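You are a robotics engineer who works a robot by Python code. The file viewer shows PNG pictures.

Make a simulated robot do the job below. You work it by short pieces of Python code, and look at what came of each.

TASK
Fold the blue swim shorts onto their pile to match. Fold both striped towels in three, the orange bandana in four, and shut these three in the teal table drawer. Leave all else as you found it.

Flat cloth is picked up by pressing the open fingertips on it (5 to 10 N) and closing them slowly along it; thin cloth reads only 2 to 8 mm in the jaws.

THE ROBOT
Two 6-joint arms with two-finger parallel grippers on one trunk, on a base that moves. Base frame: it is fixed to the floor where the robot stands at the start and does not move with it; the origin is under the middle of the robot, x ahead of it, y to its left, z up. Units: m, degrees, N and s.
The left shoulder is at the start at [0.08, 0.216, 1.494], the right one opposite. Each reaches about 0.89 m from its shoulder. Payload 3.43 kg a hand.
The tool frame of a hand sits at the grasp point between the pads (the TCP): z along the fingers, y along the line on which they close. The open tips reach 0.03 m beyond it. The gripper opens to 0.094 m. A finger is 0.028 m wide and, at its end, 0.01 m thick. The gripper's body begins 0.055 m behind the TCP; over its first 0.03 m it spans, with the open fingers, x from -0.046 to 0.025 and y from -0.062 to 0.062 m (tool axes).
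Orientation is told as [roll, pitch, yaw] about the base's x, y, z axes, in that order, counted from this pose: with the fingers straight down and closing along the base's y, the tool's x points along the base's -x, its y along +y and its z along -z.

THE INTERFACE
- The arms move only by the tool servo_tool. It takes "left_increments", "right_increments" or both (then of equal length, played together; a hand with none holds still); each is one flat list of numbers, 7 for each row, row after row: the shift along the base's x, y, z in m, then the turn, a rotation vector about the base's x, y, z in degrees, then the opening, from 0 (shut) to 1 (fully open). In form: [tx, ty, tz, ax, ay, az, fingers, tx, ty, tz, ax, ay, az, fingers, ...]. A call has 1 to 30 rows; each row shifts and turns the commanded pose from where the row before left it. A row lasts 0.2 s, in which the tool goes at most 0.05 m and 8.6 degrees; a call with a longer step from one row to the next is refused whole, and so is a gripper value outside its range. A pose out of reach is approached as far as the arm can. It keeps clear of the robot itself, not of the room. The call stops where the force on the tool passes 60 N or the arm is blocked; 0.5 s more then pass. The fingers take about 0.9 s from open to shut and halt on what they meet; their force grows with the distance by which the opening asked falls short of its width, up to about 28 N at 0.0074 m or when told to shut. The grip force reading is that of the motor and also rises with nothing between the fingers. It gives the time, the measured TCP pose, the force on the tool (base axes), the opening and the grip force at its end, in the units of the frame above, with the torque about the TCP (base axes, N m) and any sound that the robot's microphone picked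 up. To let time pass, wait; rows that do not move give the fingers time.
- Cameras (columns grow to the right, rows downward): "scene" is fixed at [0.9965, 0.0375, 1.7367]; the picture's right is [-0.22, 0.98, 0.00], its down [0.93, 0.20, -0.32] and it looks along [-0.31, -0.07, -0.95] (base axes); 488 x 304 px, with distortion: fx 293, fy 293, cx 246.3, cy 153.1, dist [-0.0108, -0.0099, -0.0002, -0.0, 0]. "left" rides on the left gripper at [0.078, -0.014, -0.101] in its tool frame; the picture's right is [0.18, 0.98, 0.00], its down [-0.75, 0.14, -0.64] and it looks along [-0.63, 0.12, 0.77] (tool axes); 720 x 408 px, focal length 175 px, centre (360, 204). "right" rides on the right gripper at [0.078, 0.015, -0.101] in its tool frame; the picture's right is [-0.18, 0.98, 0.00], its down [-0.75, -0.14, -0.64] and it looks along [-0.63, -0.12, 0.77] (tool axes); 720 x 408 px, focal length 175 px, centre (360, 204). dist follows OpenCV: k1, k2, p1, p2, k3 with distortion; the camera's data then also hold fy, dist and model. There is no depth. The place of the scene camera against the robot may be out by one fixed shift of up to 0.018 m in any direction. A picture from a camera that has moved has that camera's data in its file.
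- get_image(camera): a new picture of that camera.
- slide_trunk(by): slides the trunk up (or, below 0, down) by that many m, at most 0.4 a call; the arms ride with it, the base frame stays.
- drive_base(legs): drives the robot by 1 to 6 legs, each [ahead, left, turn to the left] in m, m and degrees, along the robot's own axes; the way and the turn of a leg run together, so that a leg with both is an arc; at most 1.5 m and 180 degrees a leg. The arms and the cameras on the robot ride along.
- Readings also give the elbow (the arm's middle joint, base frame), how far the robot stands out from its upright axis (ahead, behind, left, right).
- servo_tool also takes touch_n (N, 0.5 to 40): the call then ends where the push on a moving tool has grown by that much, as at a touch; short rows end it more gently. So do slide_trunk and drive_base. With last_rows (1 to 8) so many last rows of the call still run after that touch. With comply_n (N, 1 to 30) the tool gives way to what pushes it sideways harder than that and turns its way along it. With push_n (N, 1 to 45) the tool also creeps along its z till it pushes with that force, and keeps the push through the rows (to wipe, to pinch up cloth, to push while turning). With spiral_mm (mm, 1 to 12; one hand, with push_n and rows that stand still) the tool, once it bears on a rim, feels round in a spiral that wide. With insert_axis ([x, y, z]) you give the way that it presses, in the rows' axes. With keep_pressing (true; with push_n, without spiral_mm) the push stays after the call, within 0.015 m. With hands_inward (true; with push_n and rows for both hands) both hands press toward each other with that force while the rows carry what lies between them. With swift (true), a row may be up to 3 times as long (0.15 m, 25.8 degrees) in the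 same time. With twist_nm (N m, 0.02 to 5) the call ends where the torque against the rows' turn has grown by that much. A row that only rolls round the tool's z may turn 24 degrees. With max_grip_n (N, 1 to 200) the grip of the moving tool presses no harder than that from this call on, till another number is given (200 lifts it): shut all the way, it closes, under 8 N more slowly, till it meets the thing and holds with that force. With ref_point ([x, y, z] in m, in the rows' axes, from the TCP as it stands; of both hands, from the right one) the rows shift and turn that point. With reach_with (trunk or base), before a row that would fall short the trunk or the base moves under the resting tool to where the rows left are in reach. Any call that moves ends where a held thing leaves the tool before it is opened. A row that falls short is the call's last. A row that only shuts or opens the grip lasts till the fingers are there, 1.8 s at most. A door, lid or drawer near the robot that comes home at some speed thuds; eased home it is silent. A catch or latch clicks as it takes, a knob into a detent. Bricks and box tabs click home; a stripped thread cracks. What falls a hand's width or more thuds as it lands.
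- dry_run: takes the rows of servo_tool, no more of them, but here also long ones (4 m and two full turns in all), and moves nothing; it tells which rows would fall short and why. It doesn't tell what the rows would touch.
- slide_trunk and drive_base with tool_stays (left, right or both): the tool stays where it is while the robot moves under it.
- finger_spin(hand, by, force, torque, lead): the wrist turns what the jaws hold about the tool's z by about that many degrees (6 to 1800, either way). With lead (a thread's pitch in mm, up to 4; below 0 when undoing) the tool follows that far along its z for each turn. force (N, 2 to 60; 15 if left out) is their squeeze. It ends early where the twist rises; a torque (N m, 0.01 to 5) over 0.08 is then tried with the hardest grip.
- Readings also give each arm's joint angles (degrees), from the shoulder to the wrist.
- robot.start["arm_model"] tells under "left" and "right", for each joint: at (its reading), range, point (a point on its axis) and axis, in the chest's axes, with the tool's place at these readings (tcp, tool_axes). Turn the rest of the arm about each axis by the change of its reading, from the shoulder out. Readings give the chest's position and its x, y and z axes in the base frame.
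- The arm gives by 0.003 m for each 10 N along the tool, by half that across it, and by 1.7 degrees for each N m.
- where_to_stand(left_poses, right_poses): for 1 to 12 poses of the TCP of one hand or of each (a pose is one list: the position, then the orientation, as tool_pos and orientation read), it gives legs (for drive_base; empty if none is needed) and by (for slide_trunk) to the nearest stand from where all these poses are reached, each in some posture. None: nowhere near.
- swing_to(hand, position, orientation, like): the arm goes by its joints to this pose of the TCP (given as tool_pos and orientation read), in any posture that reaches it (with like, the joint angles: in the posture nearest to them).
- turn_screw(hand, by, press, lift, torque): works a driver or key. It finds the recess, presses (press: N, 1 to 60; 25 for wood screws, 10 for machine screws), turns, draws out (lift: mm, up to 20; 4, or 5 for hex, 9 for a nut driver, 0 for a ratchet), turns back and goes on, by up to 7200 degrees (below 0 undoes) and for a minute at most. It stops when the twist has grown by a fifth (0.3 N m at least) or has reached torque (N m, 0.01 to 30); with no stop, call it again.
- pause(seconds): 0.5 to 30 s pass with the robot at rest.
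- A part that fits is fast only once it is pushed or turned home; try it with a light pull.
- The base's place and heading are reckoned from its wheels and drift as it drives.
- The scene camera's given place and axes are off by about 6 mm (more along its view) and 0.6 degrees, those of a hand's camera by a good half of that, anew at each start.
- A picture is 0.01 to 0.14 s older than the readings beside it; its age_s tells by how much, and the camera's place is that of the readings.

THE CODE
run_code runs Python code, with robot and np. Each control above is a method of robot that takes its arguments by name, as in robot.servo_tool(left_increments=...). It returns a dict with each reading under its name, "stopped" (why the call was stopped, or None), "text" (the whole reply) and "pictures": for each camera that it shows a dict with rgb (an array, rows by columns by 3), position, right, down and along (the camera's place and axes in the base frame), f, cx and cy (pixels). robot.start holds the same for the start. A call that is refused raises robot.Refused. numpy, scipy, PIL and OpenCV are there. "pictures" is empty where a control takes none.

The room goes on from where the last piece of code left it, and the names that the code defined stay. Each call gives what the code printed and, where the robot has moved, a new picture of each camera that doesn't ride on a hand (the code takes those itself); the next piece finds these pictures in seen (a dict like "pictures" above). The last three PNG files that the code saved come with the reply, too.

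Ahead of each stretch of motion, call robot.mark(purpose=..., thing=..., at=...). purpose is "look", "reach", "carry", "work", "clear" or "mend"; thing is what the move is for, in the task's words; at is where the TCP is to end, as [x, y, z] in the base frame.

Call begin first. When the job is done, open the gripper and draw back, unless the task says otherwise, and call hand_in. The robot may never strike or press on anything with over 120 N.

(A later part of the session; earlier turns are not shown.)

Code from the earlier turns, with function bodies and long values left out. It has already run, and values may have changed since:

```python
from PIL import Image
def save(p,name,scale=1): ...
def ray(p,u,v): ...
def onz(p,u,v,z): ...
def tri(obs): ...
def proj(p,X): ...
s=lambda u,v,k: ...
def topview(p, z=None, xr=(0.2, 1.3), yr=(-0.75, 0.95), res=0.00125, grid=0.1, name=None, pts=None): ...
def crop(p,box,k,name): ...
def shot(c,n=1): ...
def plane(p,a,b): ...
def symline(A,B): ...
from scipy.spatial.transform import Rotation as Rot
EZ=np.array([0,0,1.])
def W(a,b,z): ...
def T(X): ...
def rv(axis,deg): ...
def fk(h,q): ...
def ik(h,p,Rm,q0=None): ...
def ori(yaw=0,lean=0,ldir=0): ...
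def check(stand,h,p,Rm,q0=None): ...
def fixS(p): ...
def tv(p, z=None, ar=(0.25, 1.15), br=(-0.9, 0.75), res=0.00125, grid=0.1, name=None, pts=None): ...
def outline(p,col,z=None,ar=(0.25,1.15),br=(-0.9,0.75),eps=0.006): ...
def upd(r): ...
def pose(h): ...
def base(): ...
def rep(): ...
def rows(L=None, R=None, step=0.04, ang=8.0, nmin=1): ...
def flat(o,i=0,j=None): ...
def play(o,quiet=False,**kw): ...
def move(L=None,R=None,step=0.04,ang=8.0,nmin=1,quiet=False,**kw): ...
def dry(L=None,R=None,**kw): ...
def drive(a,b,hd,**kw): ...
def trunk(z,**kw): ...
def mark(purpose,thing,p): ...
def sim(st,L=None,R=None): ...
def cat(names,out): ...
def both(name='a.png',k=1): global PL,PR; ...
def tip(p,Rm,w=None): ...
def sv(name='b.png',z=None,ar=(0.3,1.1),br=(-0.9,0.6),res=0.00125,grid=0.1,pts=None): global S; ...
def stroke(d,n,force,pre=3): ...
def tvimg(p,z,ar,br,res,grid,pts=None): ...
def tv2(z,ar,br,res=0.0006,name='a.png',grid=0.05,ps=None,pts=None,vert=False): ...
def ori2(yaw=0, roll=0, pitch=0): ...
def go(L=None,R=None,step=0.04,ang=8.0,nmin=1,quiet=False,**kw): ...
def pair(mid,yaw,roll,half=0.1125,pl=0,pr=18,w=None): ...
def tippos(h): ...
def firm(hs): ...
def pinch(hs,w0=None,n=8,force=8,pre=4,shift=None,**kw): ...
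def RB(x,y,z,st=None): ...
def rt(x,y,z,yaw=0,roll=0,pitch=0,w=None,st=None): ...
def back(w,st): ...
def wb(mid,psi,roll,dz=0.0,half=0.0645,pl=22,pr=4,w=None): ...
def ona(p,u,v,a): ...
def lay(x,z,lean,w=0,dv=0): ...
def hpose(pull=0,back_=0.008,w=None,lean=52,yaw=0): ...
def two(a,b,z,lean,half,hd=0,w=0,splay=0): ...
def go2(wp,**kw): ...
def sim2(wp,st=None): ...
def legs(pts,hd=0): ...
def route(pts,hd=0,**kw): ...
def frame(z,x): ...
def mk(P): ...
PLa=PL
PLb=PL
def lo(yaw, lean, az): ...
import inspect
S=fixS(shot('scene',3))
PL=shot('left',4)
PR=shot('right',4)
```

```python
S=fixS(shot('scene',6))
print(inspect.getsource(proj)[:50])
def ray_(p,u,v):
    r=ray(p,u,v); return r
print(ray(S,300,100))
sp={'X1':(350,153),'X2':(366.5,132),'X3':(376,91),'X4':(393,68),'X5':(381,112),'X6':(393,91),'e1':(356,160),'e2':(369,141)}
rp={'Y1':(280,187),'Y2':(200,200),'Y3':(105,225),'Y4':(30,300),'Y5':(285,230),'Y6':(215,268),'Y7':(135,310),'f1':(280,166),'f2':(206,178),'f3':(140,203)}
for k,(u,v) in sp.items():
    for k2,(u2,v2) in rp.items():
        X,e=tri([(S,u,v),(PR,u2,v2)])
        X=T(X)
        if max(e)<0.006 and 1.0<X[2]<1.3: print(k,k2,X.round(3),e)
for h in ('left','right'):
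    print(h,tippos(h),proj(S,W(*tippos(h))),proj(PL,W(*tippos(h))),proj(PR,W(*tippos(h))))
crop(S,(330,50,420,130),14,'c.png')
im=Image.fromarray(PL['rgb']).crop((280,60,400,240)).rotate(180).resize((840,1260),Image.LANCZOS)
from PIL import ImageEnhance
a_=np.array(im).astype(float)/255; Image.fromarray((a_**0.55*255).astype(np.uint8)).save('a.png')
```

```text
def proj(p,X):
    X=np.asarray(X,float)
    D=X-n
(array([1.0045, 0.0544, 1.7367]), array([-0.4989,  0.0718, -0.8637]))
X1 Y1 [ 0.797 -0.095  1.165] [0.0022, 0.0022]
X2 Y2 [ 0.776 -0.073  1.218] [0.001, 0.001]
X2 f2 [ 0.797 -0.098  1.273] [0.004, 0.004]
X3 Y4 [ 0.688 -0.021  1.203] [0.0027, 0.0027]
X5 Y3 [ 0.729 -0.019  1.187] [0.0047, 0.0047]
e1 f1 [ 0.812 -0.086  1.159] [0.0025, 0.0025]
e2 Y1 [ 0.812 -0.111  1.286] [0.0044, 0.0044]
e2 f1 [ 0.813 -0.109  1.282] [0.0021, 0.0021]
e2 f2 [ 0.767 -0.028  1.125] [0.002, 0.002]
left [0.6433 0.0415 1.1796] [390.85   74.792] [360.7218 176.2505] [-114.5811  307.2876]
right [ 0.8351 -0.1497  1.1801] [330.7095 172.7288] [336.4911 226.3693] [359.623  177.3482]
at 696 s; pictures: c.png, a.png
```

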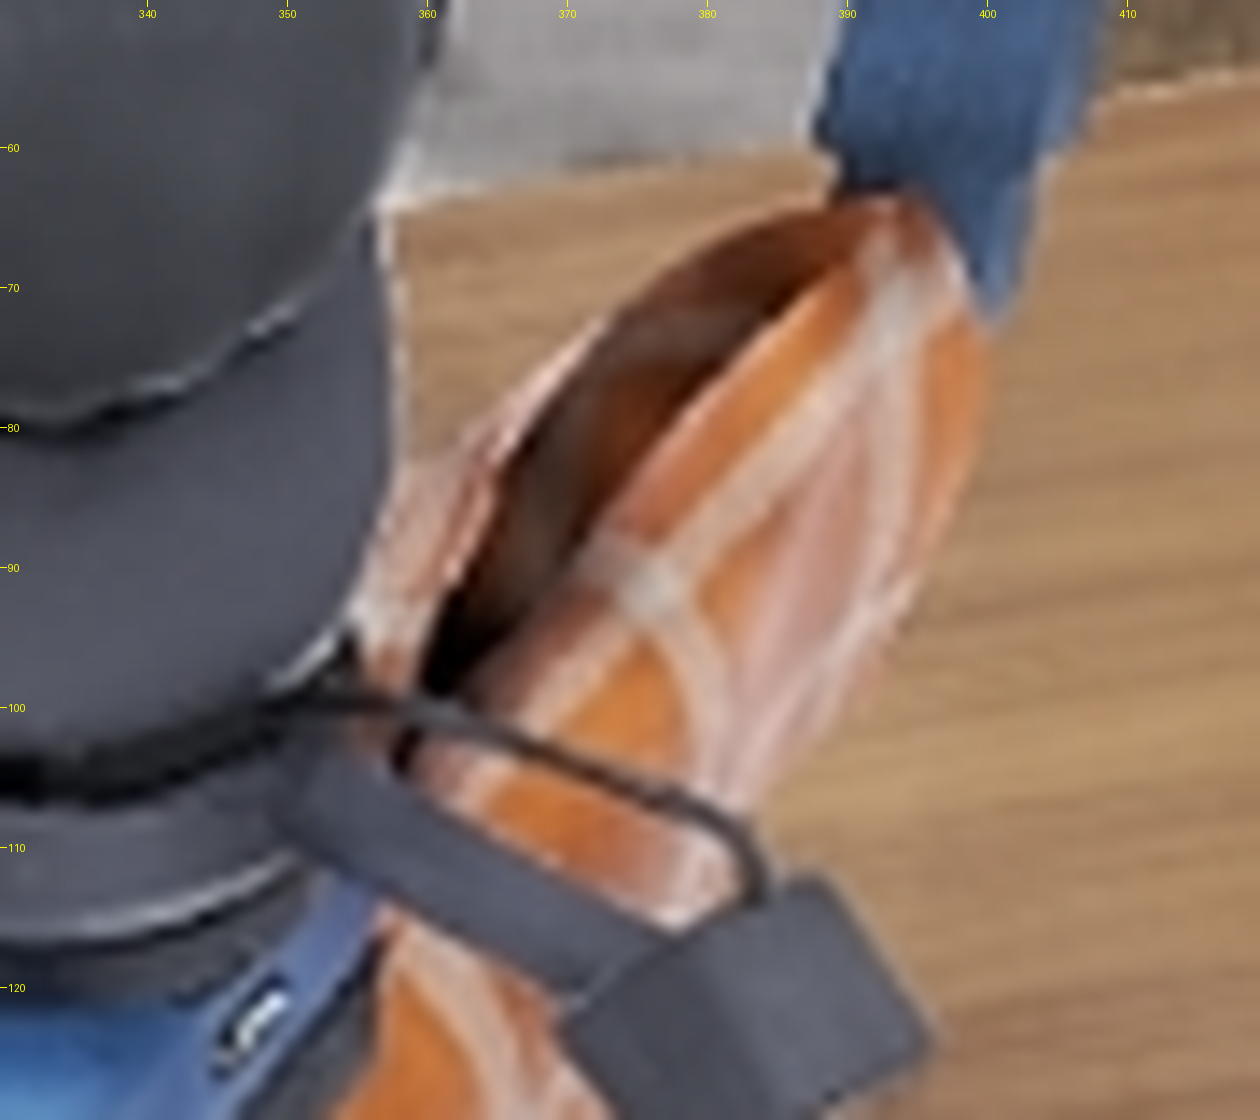

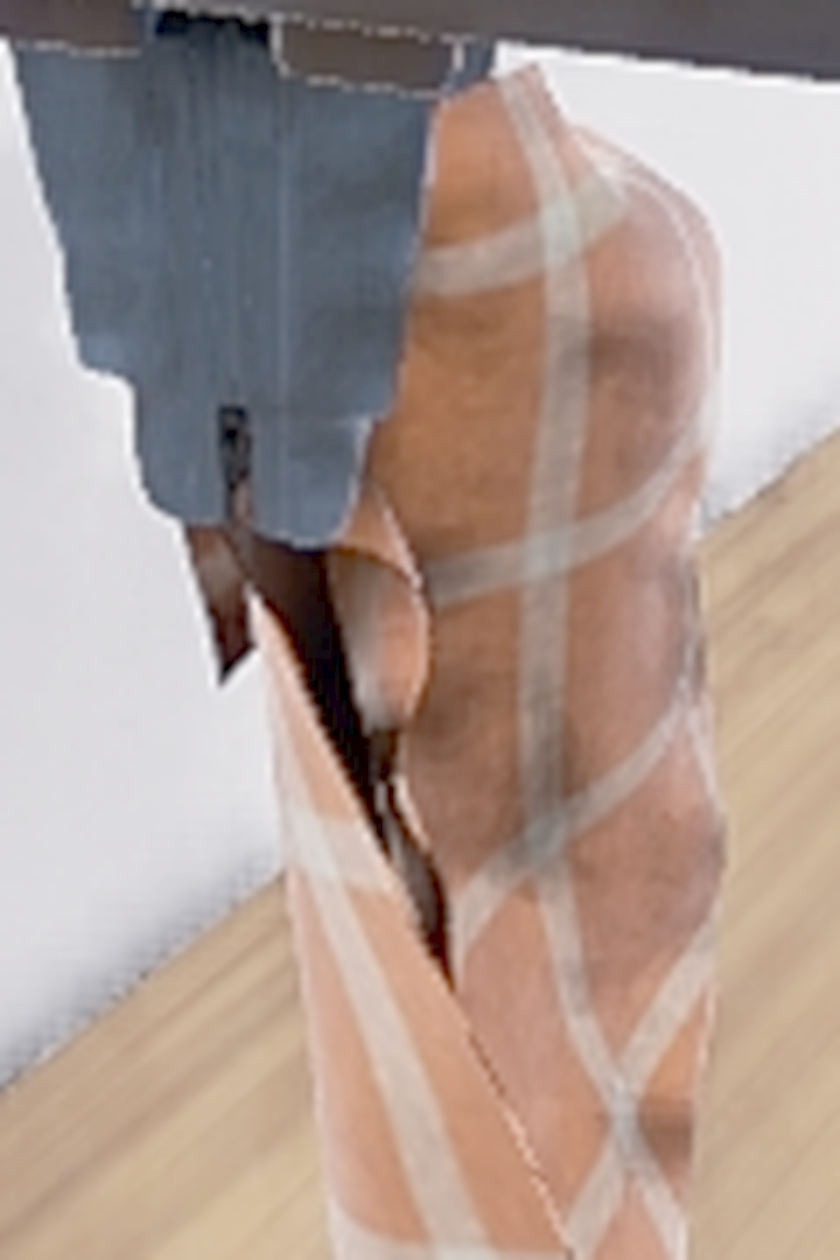

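```python
pL,RL=pose('left')
tg=pL+0.025*np.array([-0.707,0.707,0])
mark('mend','orange bandana',tg)
go(L=[(tg,RL,0)],step=0.01,touch_n=6)
S=fixS(shot('scene',4)); PL=shot('left',3);PR=shot('right',3)
crop(PL,(260,0,420,250),5,'a.png')
crop(PR,(0,110,400,400),3,'b.png')
crop(S,(300,30,430,200),7,'c.png')
print(np.linalg.norm(tippos('left')-tippos('right')))
```

```text
t 697.9 stopped: None base [ 0.165 -0.039 16.05   1.45 ]
  left [0.6056 0.0627 1.2017] z [ 0.66 -0.1  -0.74] y [0.6  0.67 0.44] F [3.1 0.2 0.1] w 0.0022 g 28.2 q [ -37.   11.    0.  137.   -9. -107.  -35.]
  right [ 0.8175 -0.152   1.2051] z [ 0.58  0.09 -0.81] y [ 0.6  -0.72  0.35] F [-1.1  0.7  4.5] w 0.0025 g 27.6 q [   8.   24.    0.  120.    0. -109.  143.]
  > left joints allow a turn about the tool's z of: [130.0, -200.0]
  > stops so far: 2, the hardest at 60 N
0.2959431558271339
at 699 s; pictures: scene, a.png, b.png, c.png
```

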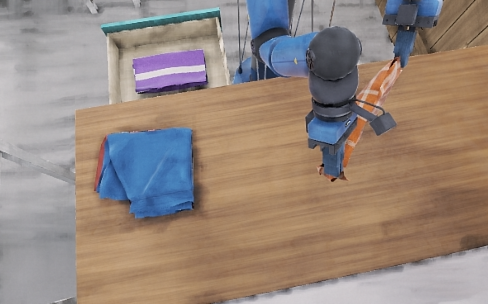

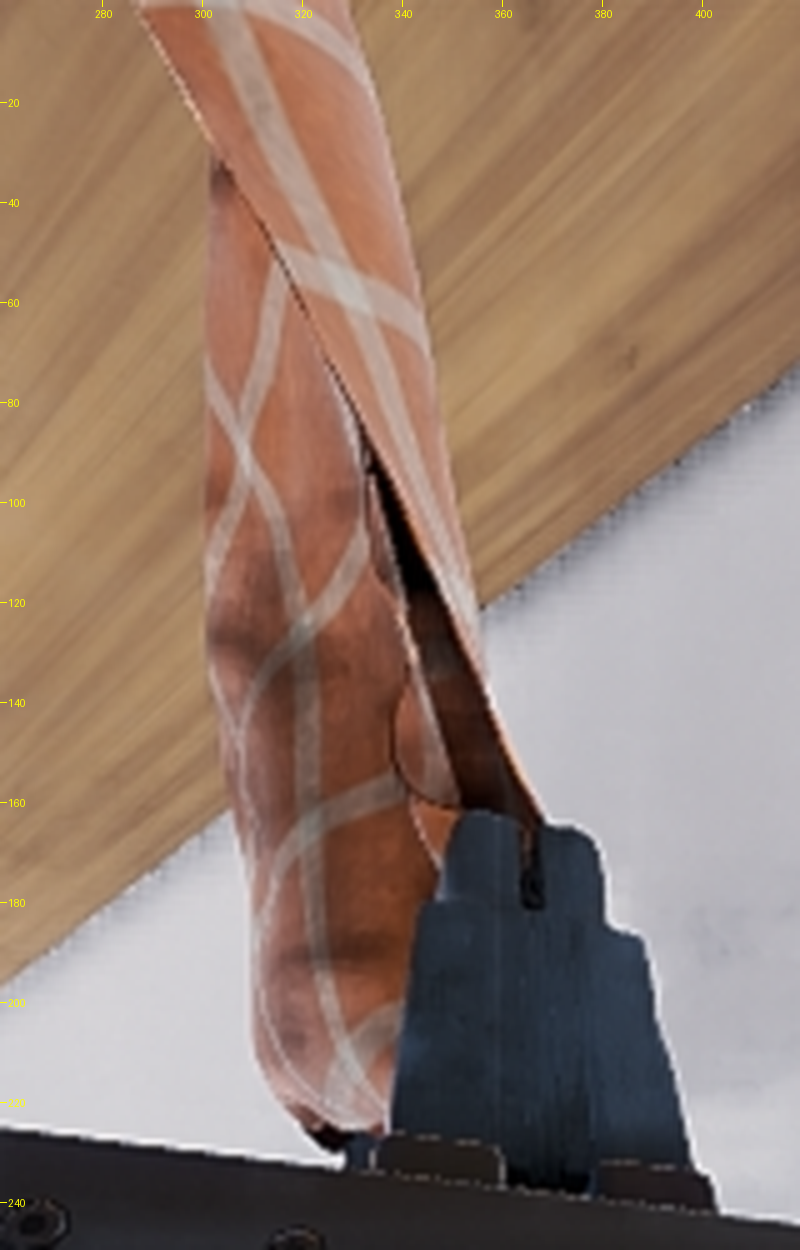

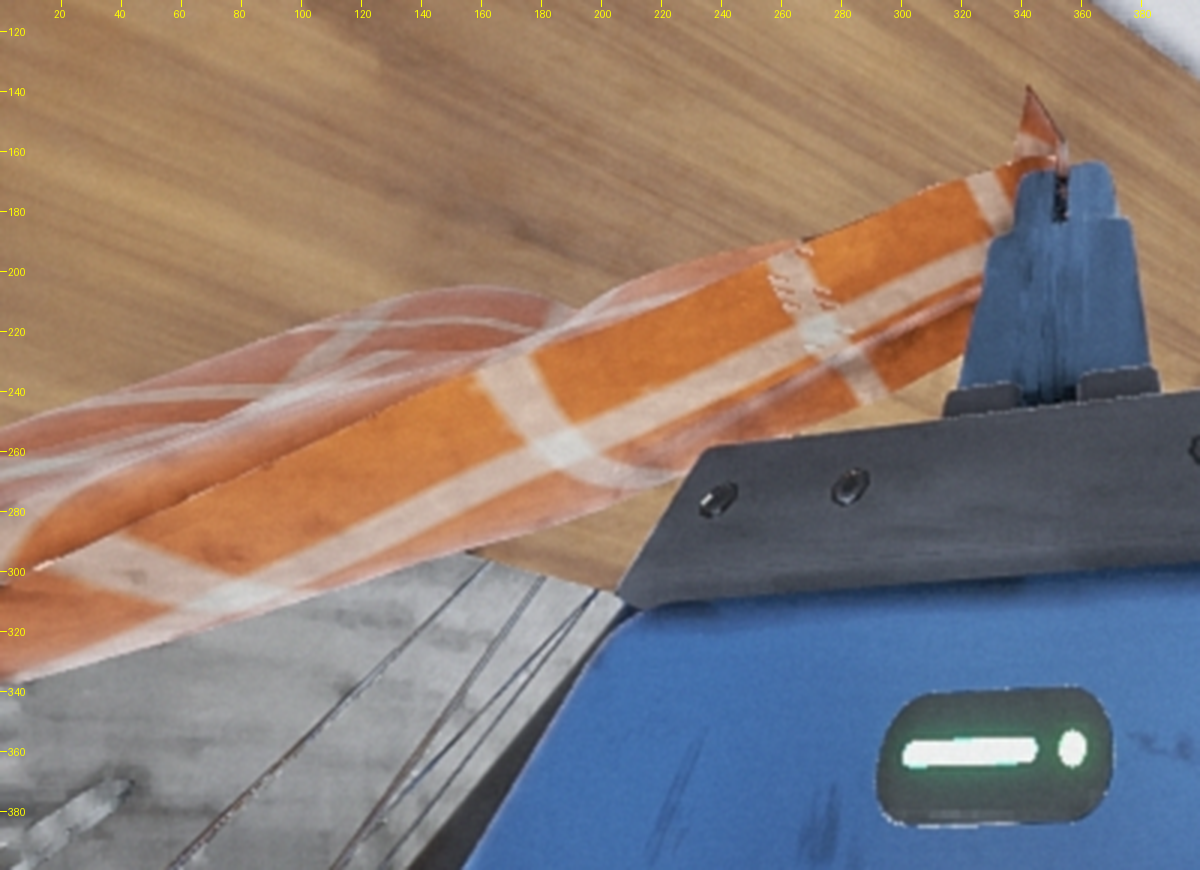

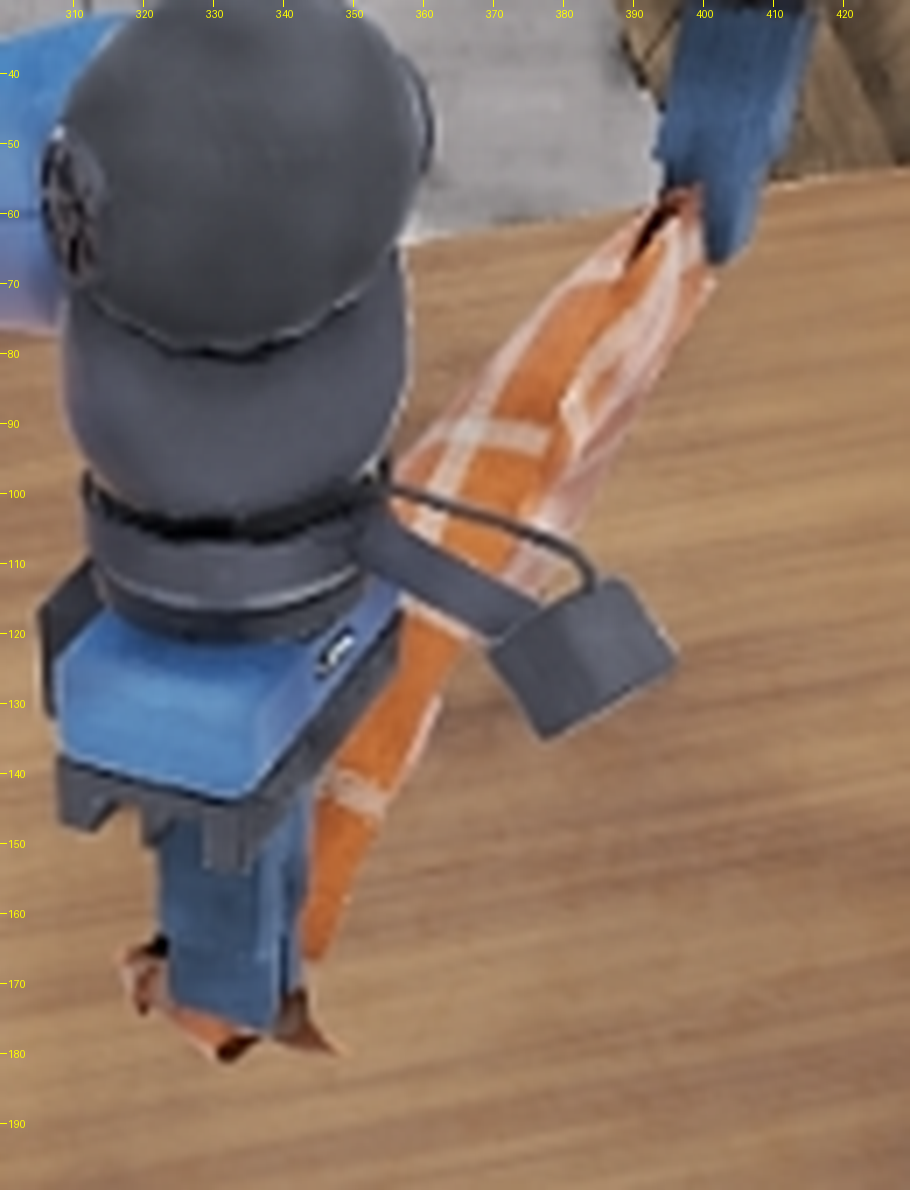

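```python
PL=shot('left',10)
im=Image.fromarray(PL['rgb']).crop((315,80,395,200)).rotate(180).resize((880,1320),Image.BICUBIC)
a_=np.array(im).astype(float)/255; Image.fromarray((np.clip(a_*1.5,0,1)**0.55*255).astype(np.uint8)).save('a.png')
S=fixS(shot('scene',10)); crop(S,(365,40,420,105),18,'c.png')
print([k for k in robot.start.keys()]); print(robot.start['text'][:1500])
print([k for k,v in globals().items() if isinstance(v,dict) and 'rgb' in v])
```

```text
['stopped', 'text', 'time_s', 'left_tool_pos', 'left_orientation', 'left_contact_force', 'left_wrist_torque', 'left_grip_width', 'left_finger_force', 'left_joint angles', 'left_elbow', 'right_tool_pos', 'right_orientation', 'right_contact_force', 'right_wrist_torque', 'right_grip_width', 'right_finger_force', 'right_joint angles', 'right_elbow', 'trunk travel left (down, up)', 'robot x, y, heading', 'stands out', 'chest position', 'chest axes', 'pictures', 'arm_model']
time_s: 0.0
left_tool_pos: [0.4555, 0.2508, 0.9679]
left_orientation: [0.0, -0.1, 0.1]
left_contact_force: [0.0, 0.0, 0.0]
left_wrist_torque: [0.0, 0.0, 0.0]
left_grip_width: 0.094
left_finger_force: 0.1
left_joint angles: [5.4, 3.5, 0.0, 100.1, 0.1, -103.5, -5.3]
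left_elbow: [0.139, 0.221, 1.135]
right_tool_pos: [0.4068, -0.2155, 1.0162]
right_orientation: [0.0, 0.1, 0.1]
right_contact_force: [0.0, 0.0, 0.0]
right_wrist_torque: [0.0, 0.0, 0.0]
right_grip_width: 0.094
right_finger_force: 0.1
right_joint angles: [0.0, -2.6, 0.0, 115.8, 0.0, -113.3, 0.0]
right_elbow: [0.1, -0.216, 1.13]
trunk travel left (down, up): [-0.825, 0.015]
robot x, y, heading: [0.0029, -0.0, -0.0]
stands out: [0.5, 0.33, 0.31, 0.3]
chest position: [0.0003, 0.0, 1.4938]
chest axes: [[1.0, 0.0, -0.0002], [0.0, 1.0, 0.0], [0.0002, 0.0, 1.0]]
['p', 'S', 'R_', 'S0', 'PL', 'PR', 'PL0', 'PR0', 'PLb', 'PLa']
at 699 s; pictures: a.png, c.png
```

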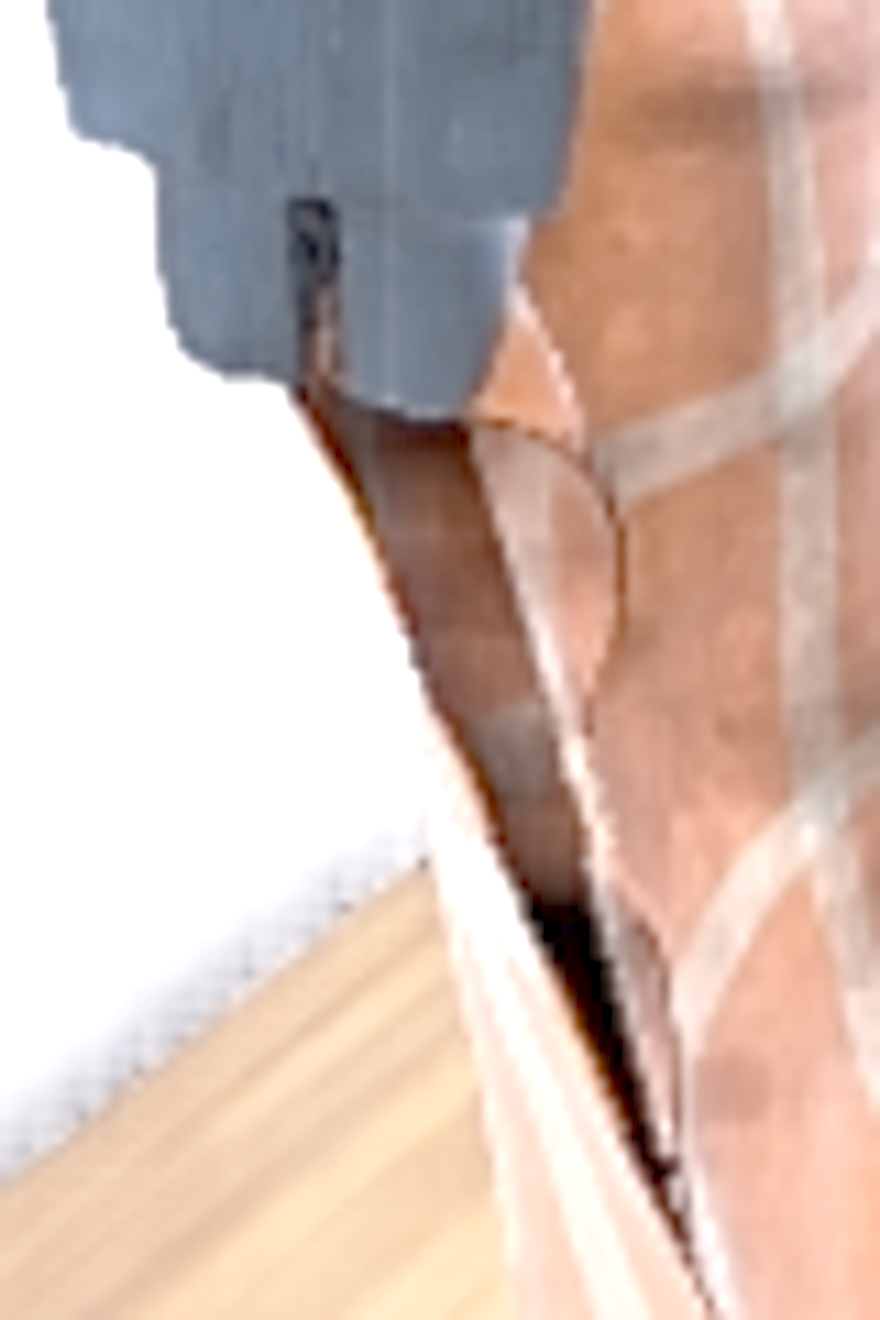

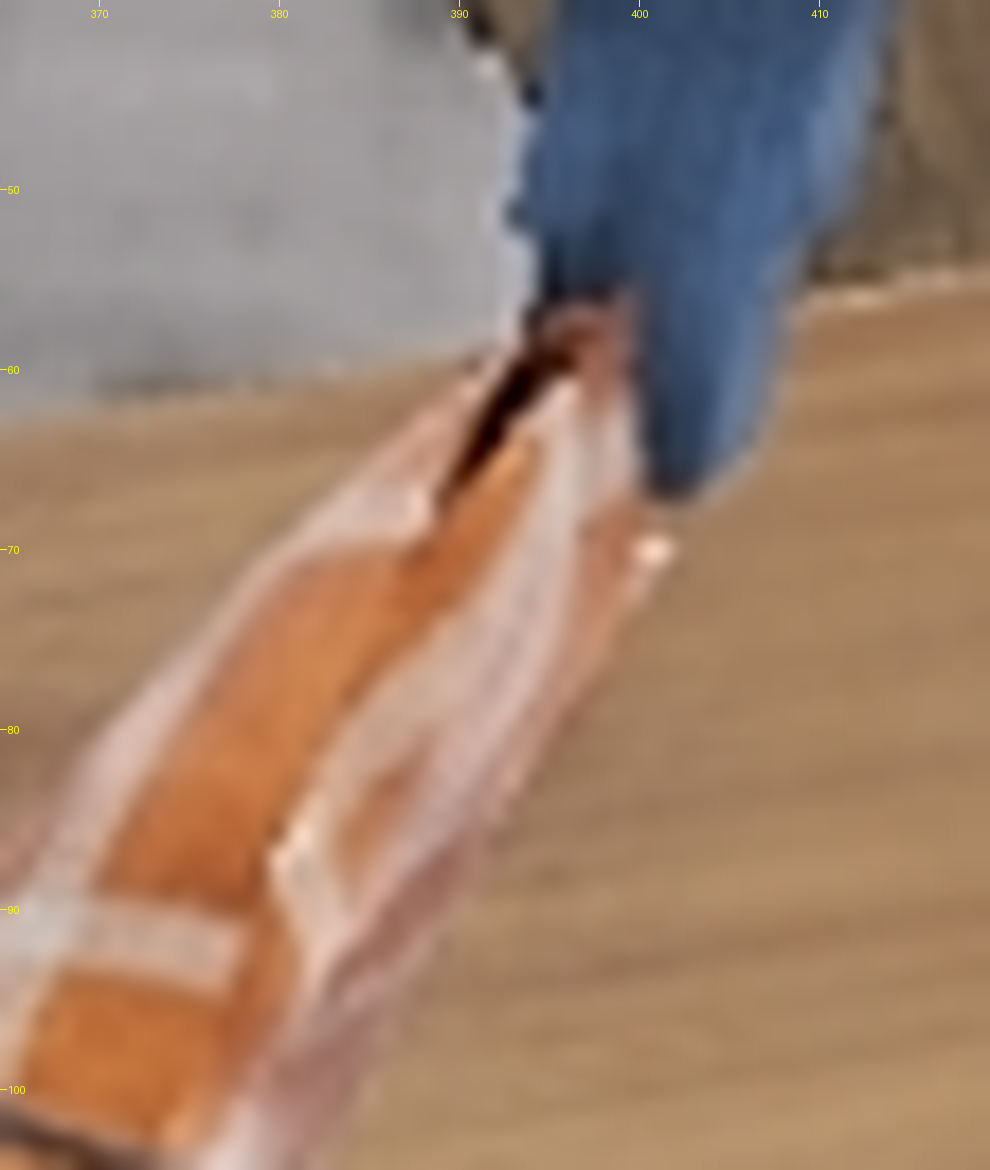

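```python
for nm in ('PLa','PLb'):
    p=globals()[nm]; print(nm,T(np.array(p['position'])),T(np.array(p['right'])),T(np.array(p['down'])),T(np.array(p['along'])))
save(PLa,'a.png',2); save(PLb,'b.png',2)
```

```text
PLa [0.7654 0.1995 1.0959] [ 0.2014 -0.0007  0.9795] [-0.9366  0.2926  0.1928] [-0.2867 -0.9563  0.0582]
PLb [0.6219 0.0471 1.0725] [ 0.6415  0.7466 -0.1765] [-0.3222  0.471   0.8212] [ 0.6963 -0.4698  0.5427]
at 699 s; pictures: a.png, b.png
```

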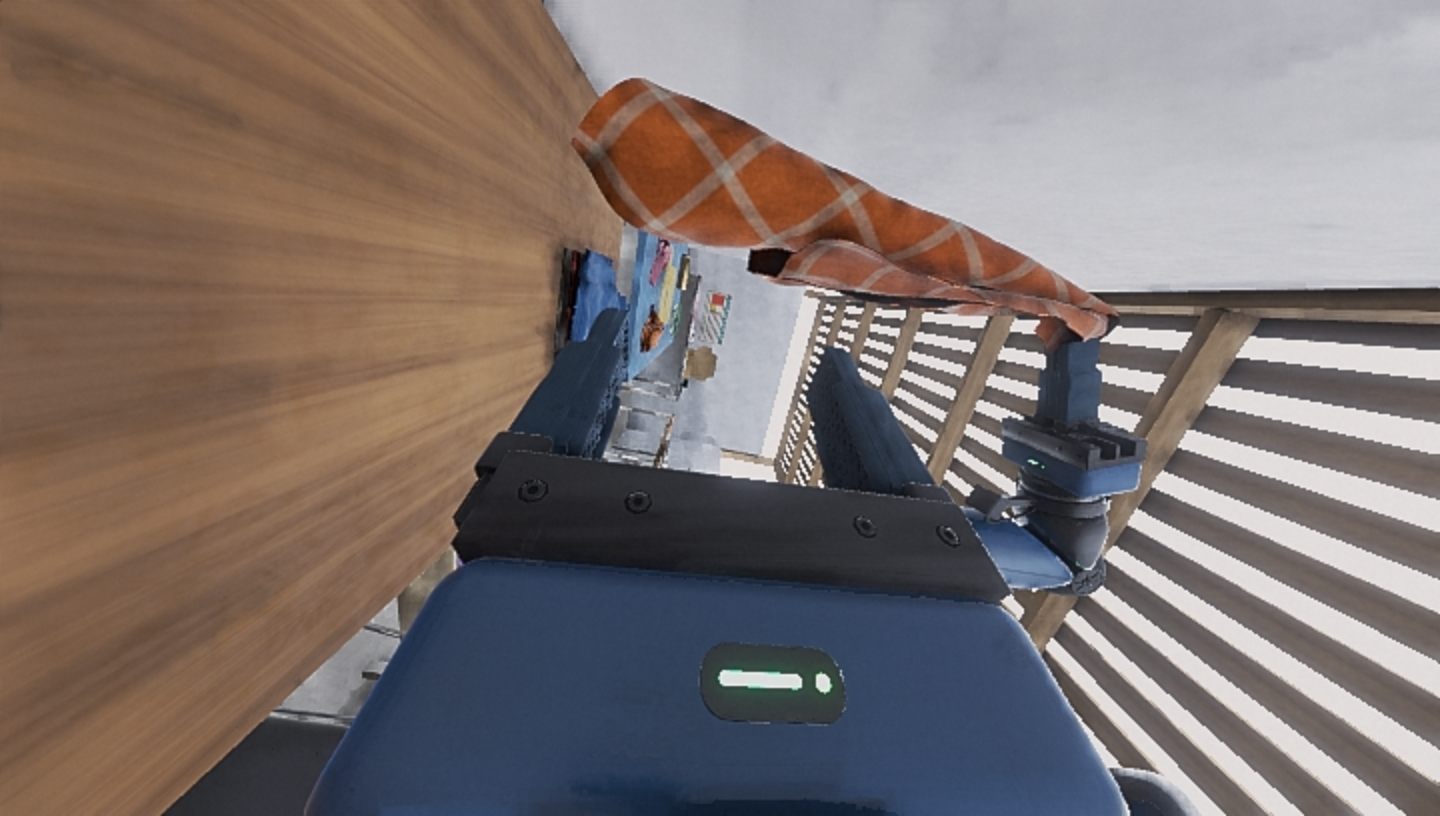

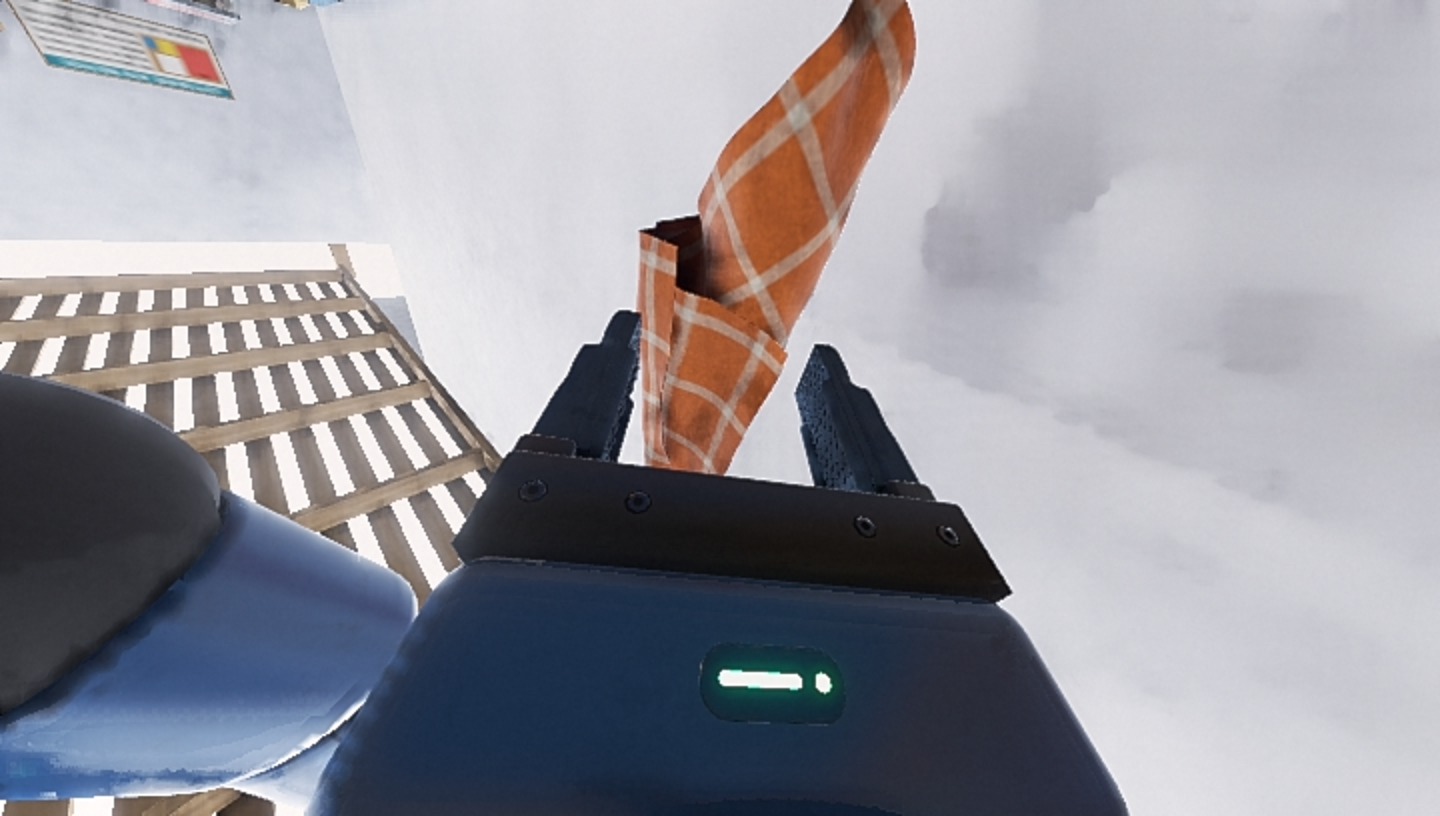

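```python
trunk(1.505)
A=np.array([0.83,-0.13,1.37]); u=np.array([-0.707,0.707,0])
A0=tippos('right'); print(A0,tippos('left'))
RL0=pose('left')[1]; RL1=frame((0.76,-0.55,-0.3),(-0.15,0.25,-0.95))
from scipy.spatial.transform import Slerp
sl=Slerp([0,1],Rot.from_matrix([RL0,RL1]))
L=[];R=[]
for s in (0.25,0.5,0.75,1):
    As=A0+(A-A0)*s; th=np.radians(62*s)
    R.append(tip(As,lo(-135,36+26*s,8),0)); L.append(tip(As+0.283*(np.cos(th)*u-np.sin(th)*EZ),sl(s).as_matrix(),0))
print(robot.dry_run(**flat(rows(L,R)))['text'])
```

```text
t 700.2 stopped: None base [ 0.165 -0.039 16.05   1.505]
  left [0.6057 0.0624 1.2569] z [ 0.66 -0.1  -0.74] y [0.6  0.67 0.44] F [1.6 1.5 1.2] w 0.0022 g 27.8 q [ -37.   11.    0.  137.   -9. -107.  -35.]
  right [ 0.8169 -0.1521  1.2598] z [ 0.58  0.09 -0.81] y [ 0.6  -0.72  0.35] F [-1.5  0.3 -0.7] w 0.0025 g 28.1 q [   8.   24.    0.  120.    0. -109.  143.]
  > stops so far: 2, the hardest at 60 N
[ 0.8342 -0.1496  1.2354] [0.6255 0.0595 1.2346]
every row is in reach
at 700 s; pictures: scene
```

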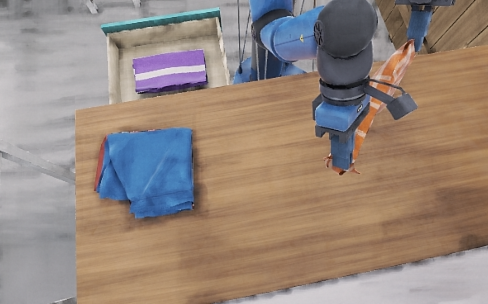

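```python
mark('mend','orange bandana',L[-1][0])
go(L,R)
S=fixS(shot('scene',4)); both('a.png',1.6)
```

```text
t 703.2 stopped: None base [ 0.165 -0.039 16.05   1.505]
  left [ 0.7136 -0.0202  1.1292] z [ 0.77 -0.56 -0.3 ] y [0.61 0.78 0.11] F [ 3.8  1.4 -1.8] w 0.0022 g 28.2 q [-31.   4.   0. 100.  34. -38. -41.]
  right [ 0.8048 -0.1349  1.3835] z [ 0.88  0.12 -0.47] y [ 0.39 -0.75  0.53] F [ 1.  -1.1  2. ] w 0.0022 g 27.9 q [  5.  25.   0. 136.  -3. -99. 144.]
  > left joints allow a turn about the tool's z of: [130.0, -210.0]
  > right joints allow a turn about the tool's z of: [20.0, -310.0]
  > stops so far: 2, the hardest at 60 N
at 704 s; pictures: scene, a.png
```

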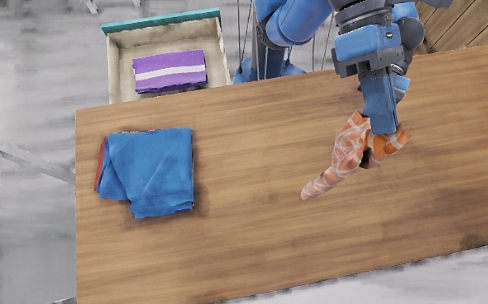

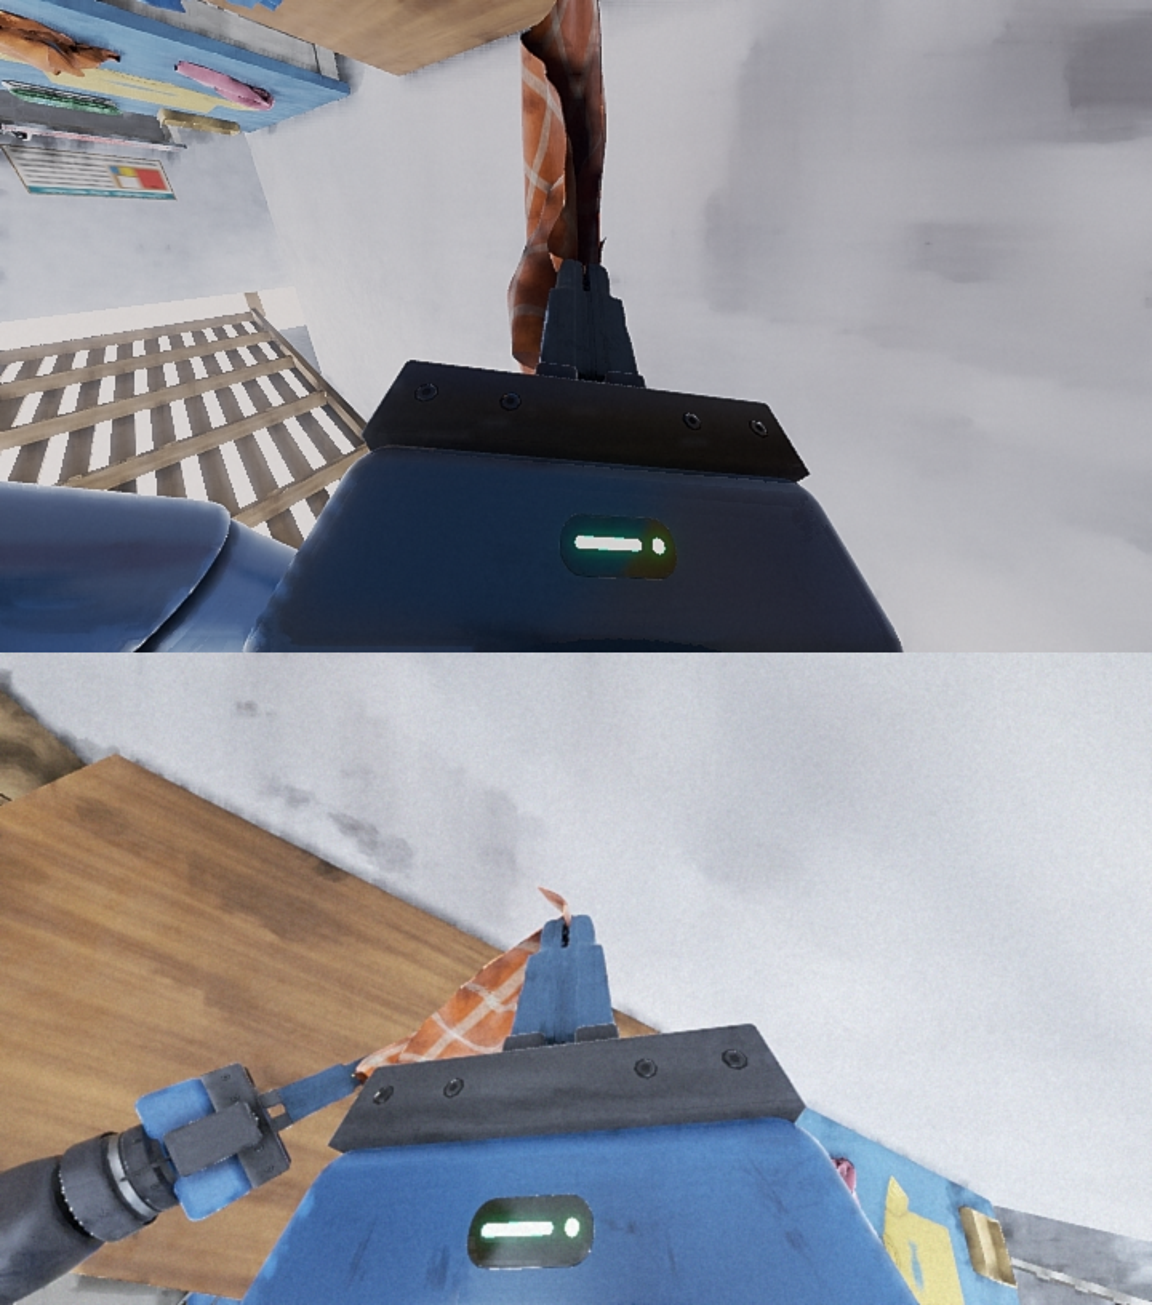

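```python
PL=shot('left',8);PR=shot('right',8);S=fixS(shot('scene',8))
im=Image.fromarray(PL['rgb']).crop((300,0,400,240)).rotate(180).resize((600,1440),Image.BICUBIC)
a_=np.array(im).astype(float)/255; Image.fromarray((np.clip(a_*1.5,0,1)**0.6*255).astype(np.uint8)).save('a.png')
crop(PR,(190,140,370,290),8,'b.png')
crop(S,(290,80,420,210),9,'c.png')
```

```text
at 704 s; pictures: a.png, b.png, c.png
```

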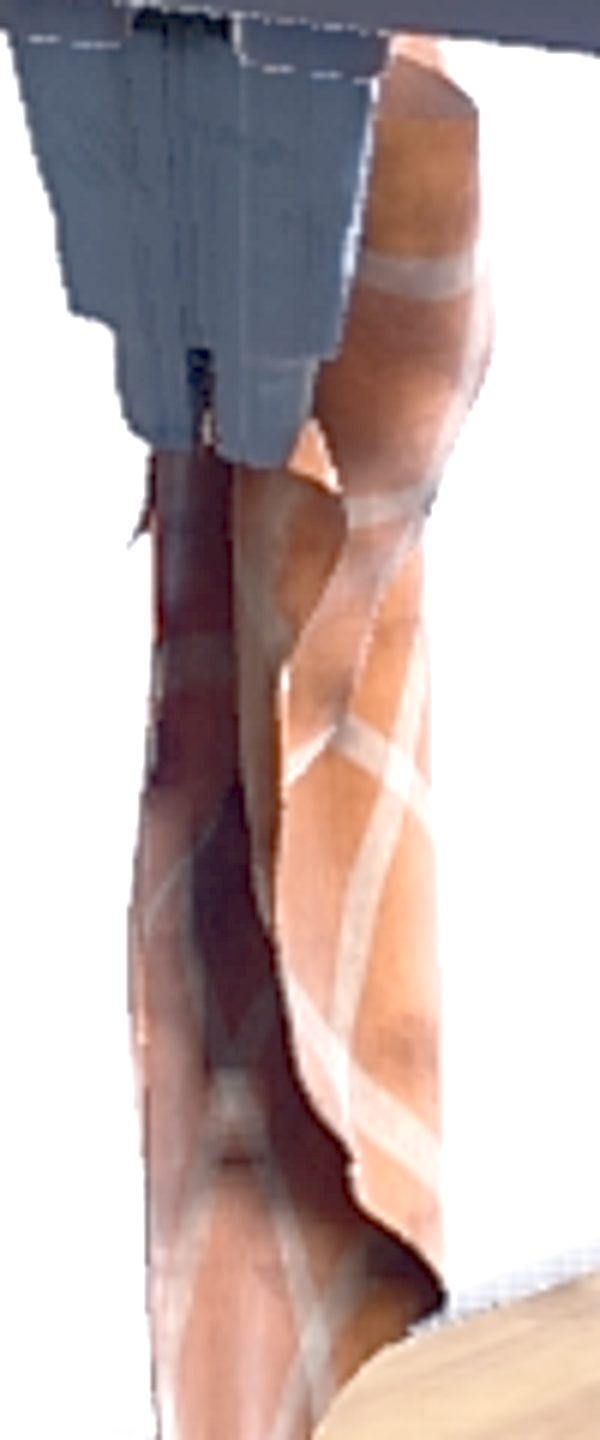

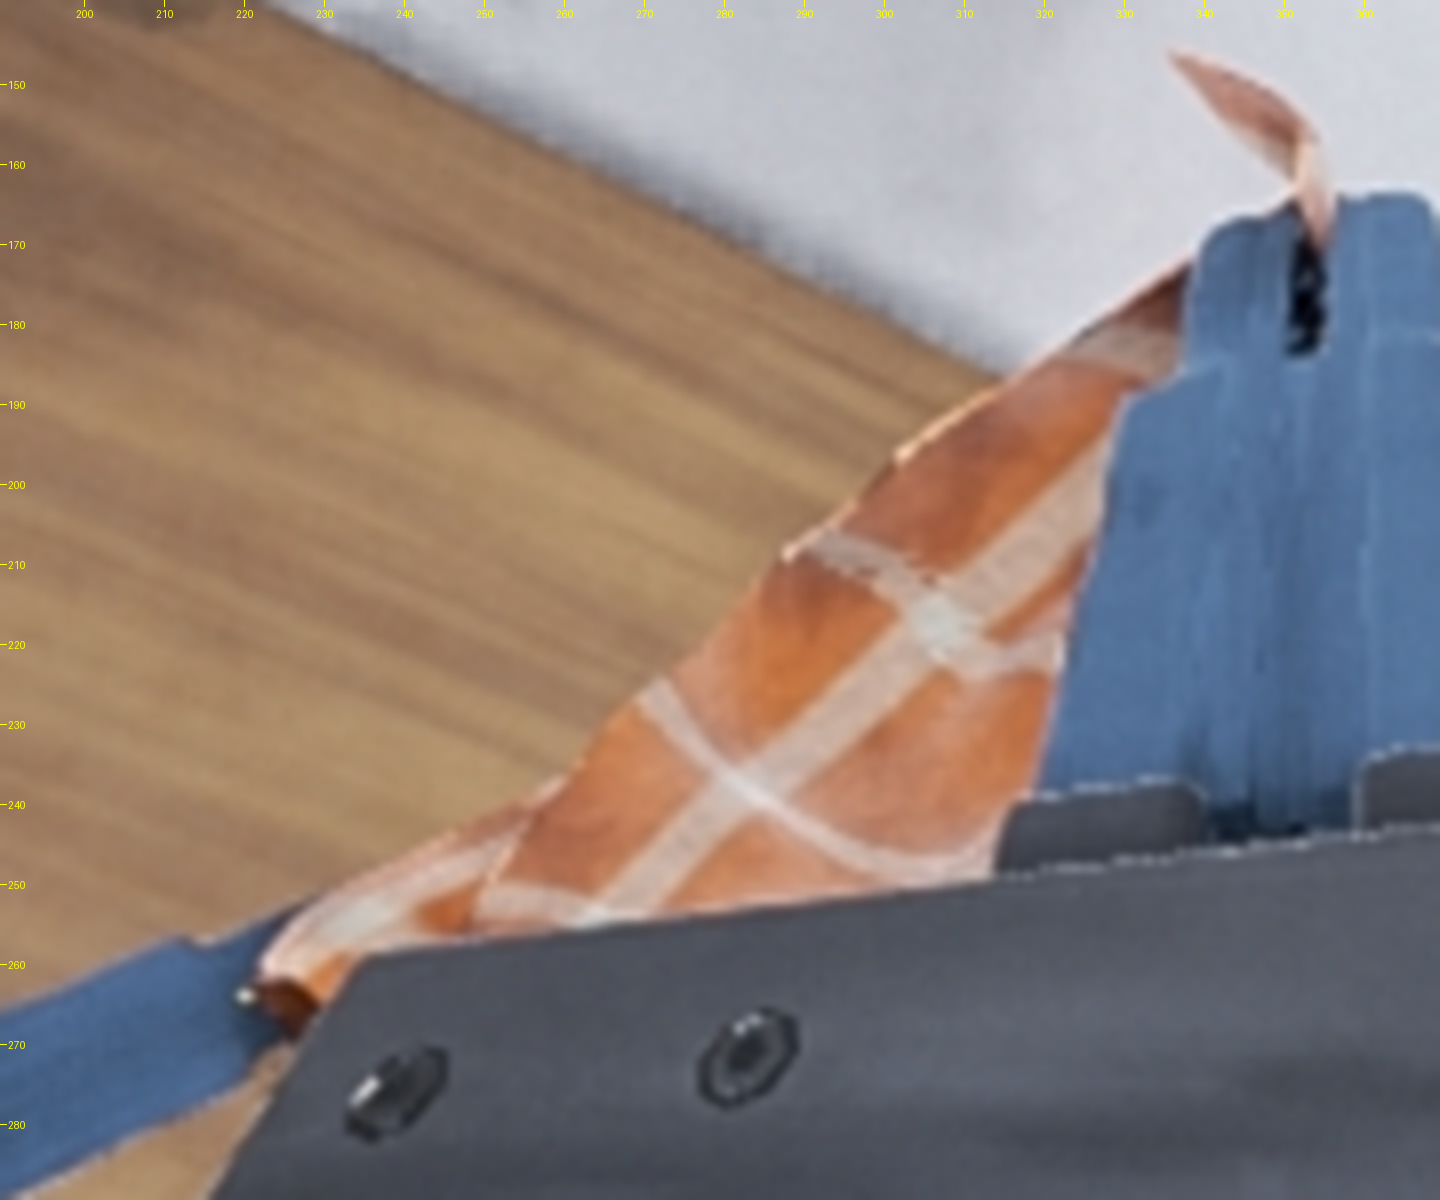

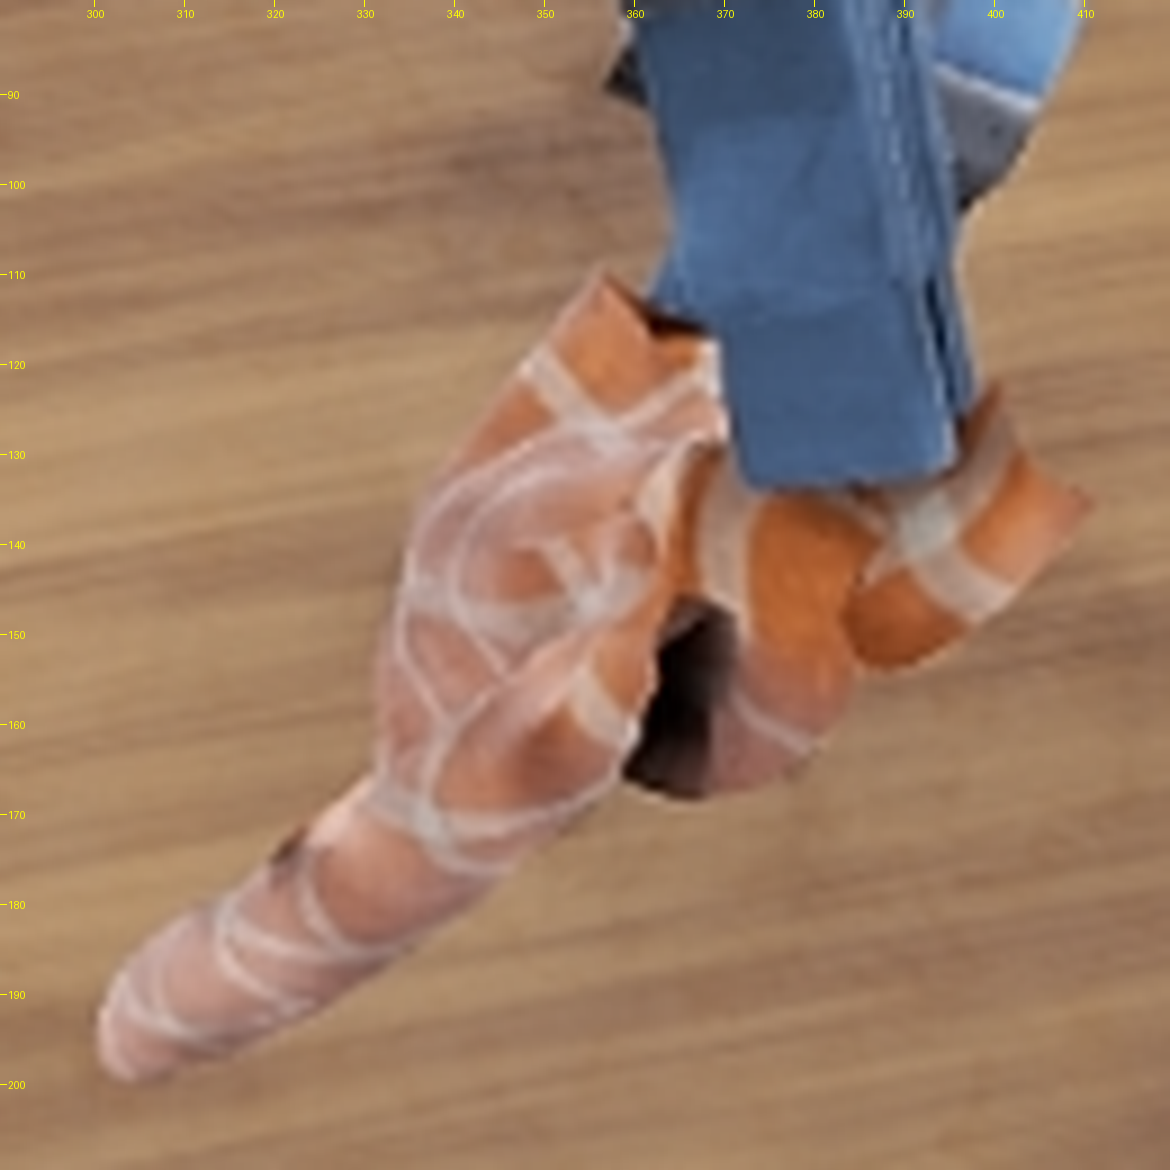

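```python
pL,RL=pose('left')
mark('mend','orange bandana',pL-0.02*RL[:,2])
go(L=[(pL-0.02*RL[:,2],RL,0.06)],nmin=5)
robot.pause(seconds=1.5)
PL=shot('left',4);PR=shot('right',4);S=fixS(shot('scene',4))
Image.fromarray(PL['rgb']).rotate(180).resize((1440,816),Image.BICUBIC).save('a.png')
crop(S,(290,80,420,220),8,'c.png')
PL1=PL;S1=S
```

```text
t 705.2 stopped: None base [ 0.165 -0.039 16.05   1.505]
  left [ 0.698  -0.0089  1.1362] z [ 0.77 -0.56 -0.3 ] y [0.61 0.78 0.11] F [ 2.9  2.6 -0.1] w 0.0601 g 0.0 q [-30.   2.   0. 104.  34. -40. -41.]
  right [ 0.8043 -0.1348  1.3837] z [ 0.88  0.12 -0.47] y [ 0.39 -0.75  0.53] F [ 0.9 -0.9  2. ] w 0.0022 g 27.9 q [  5.  25.   0. 136.  -3. -99. 144.]
  > left joints allow a turn about the tool's z of: [130.0, -210.0]
  > stops so far: 2, the hardest at 60 N
at 709 s; pictures: scene, a.png, c.png
```

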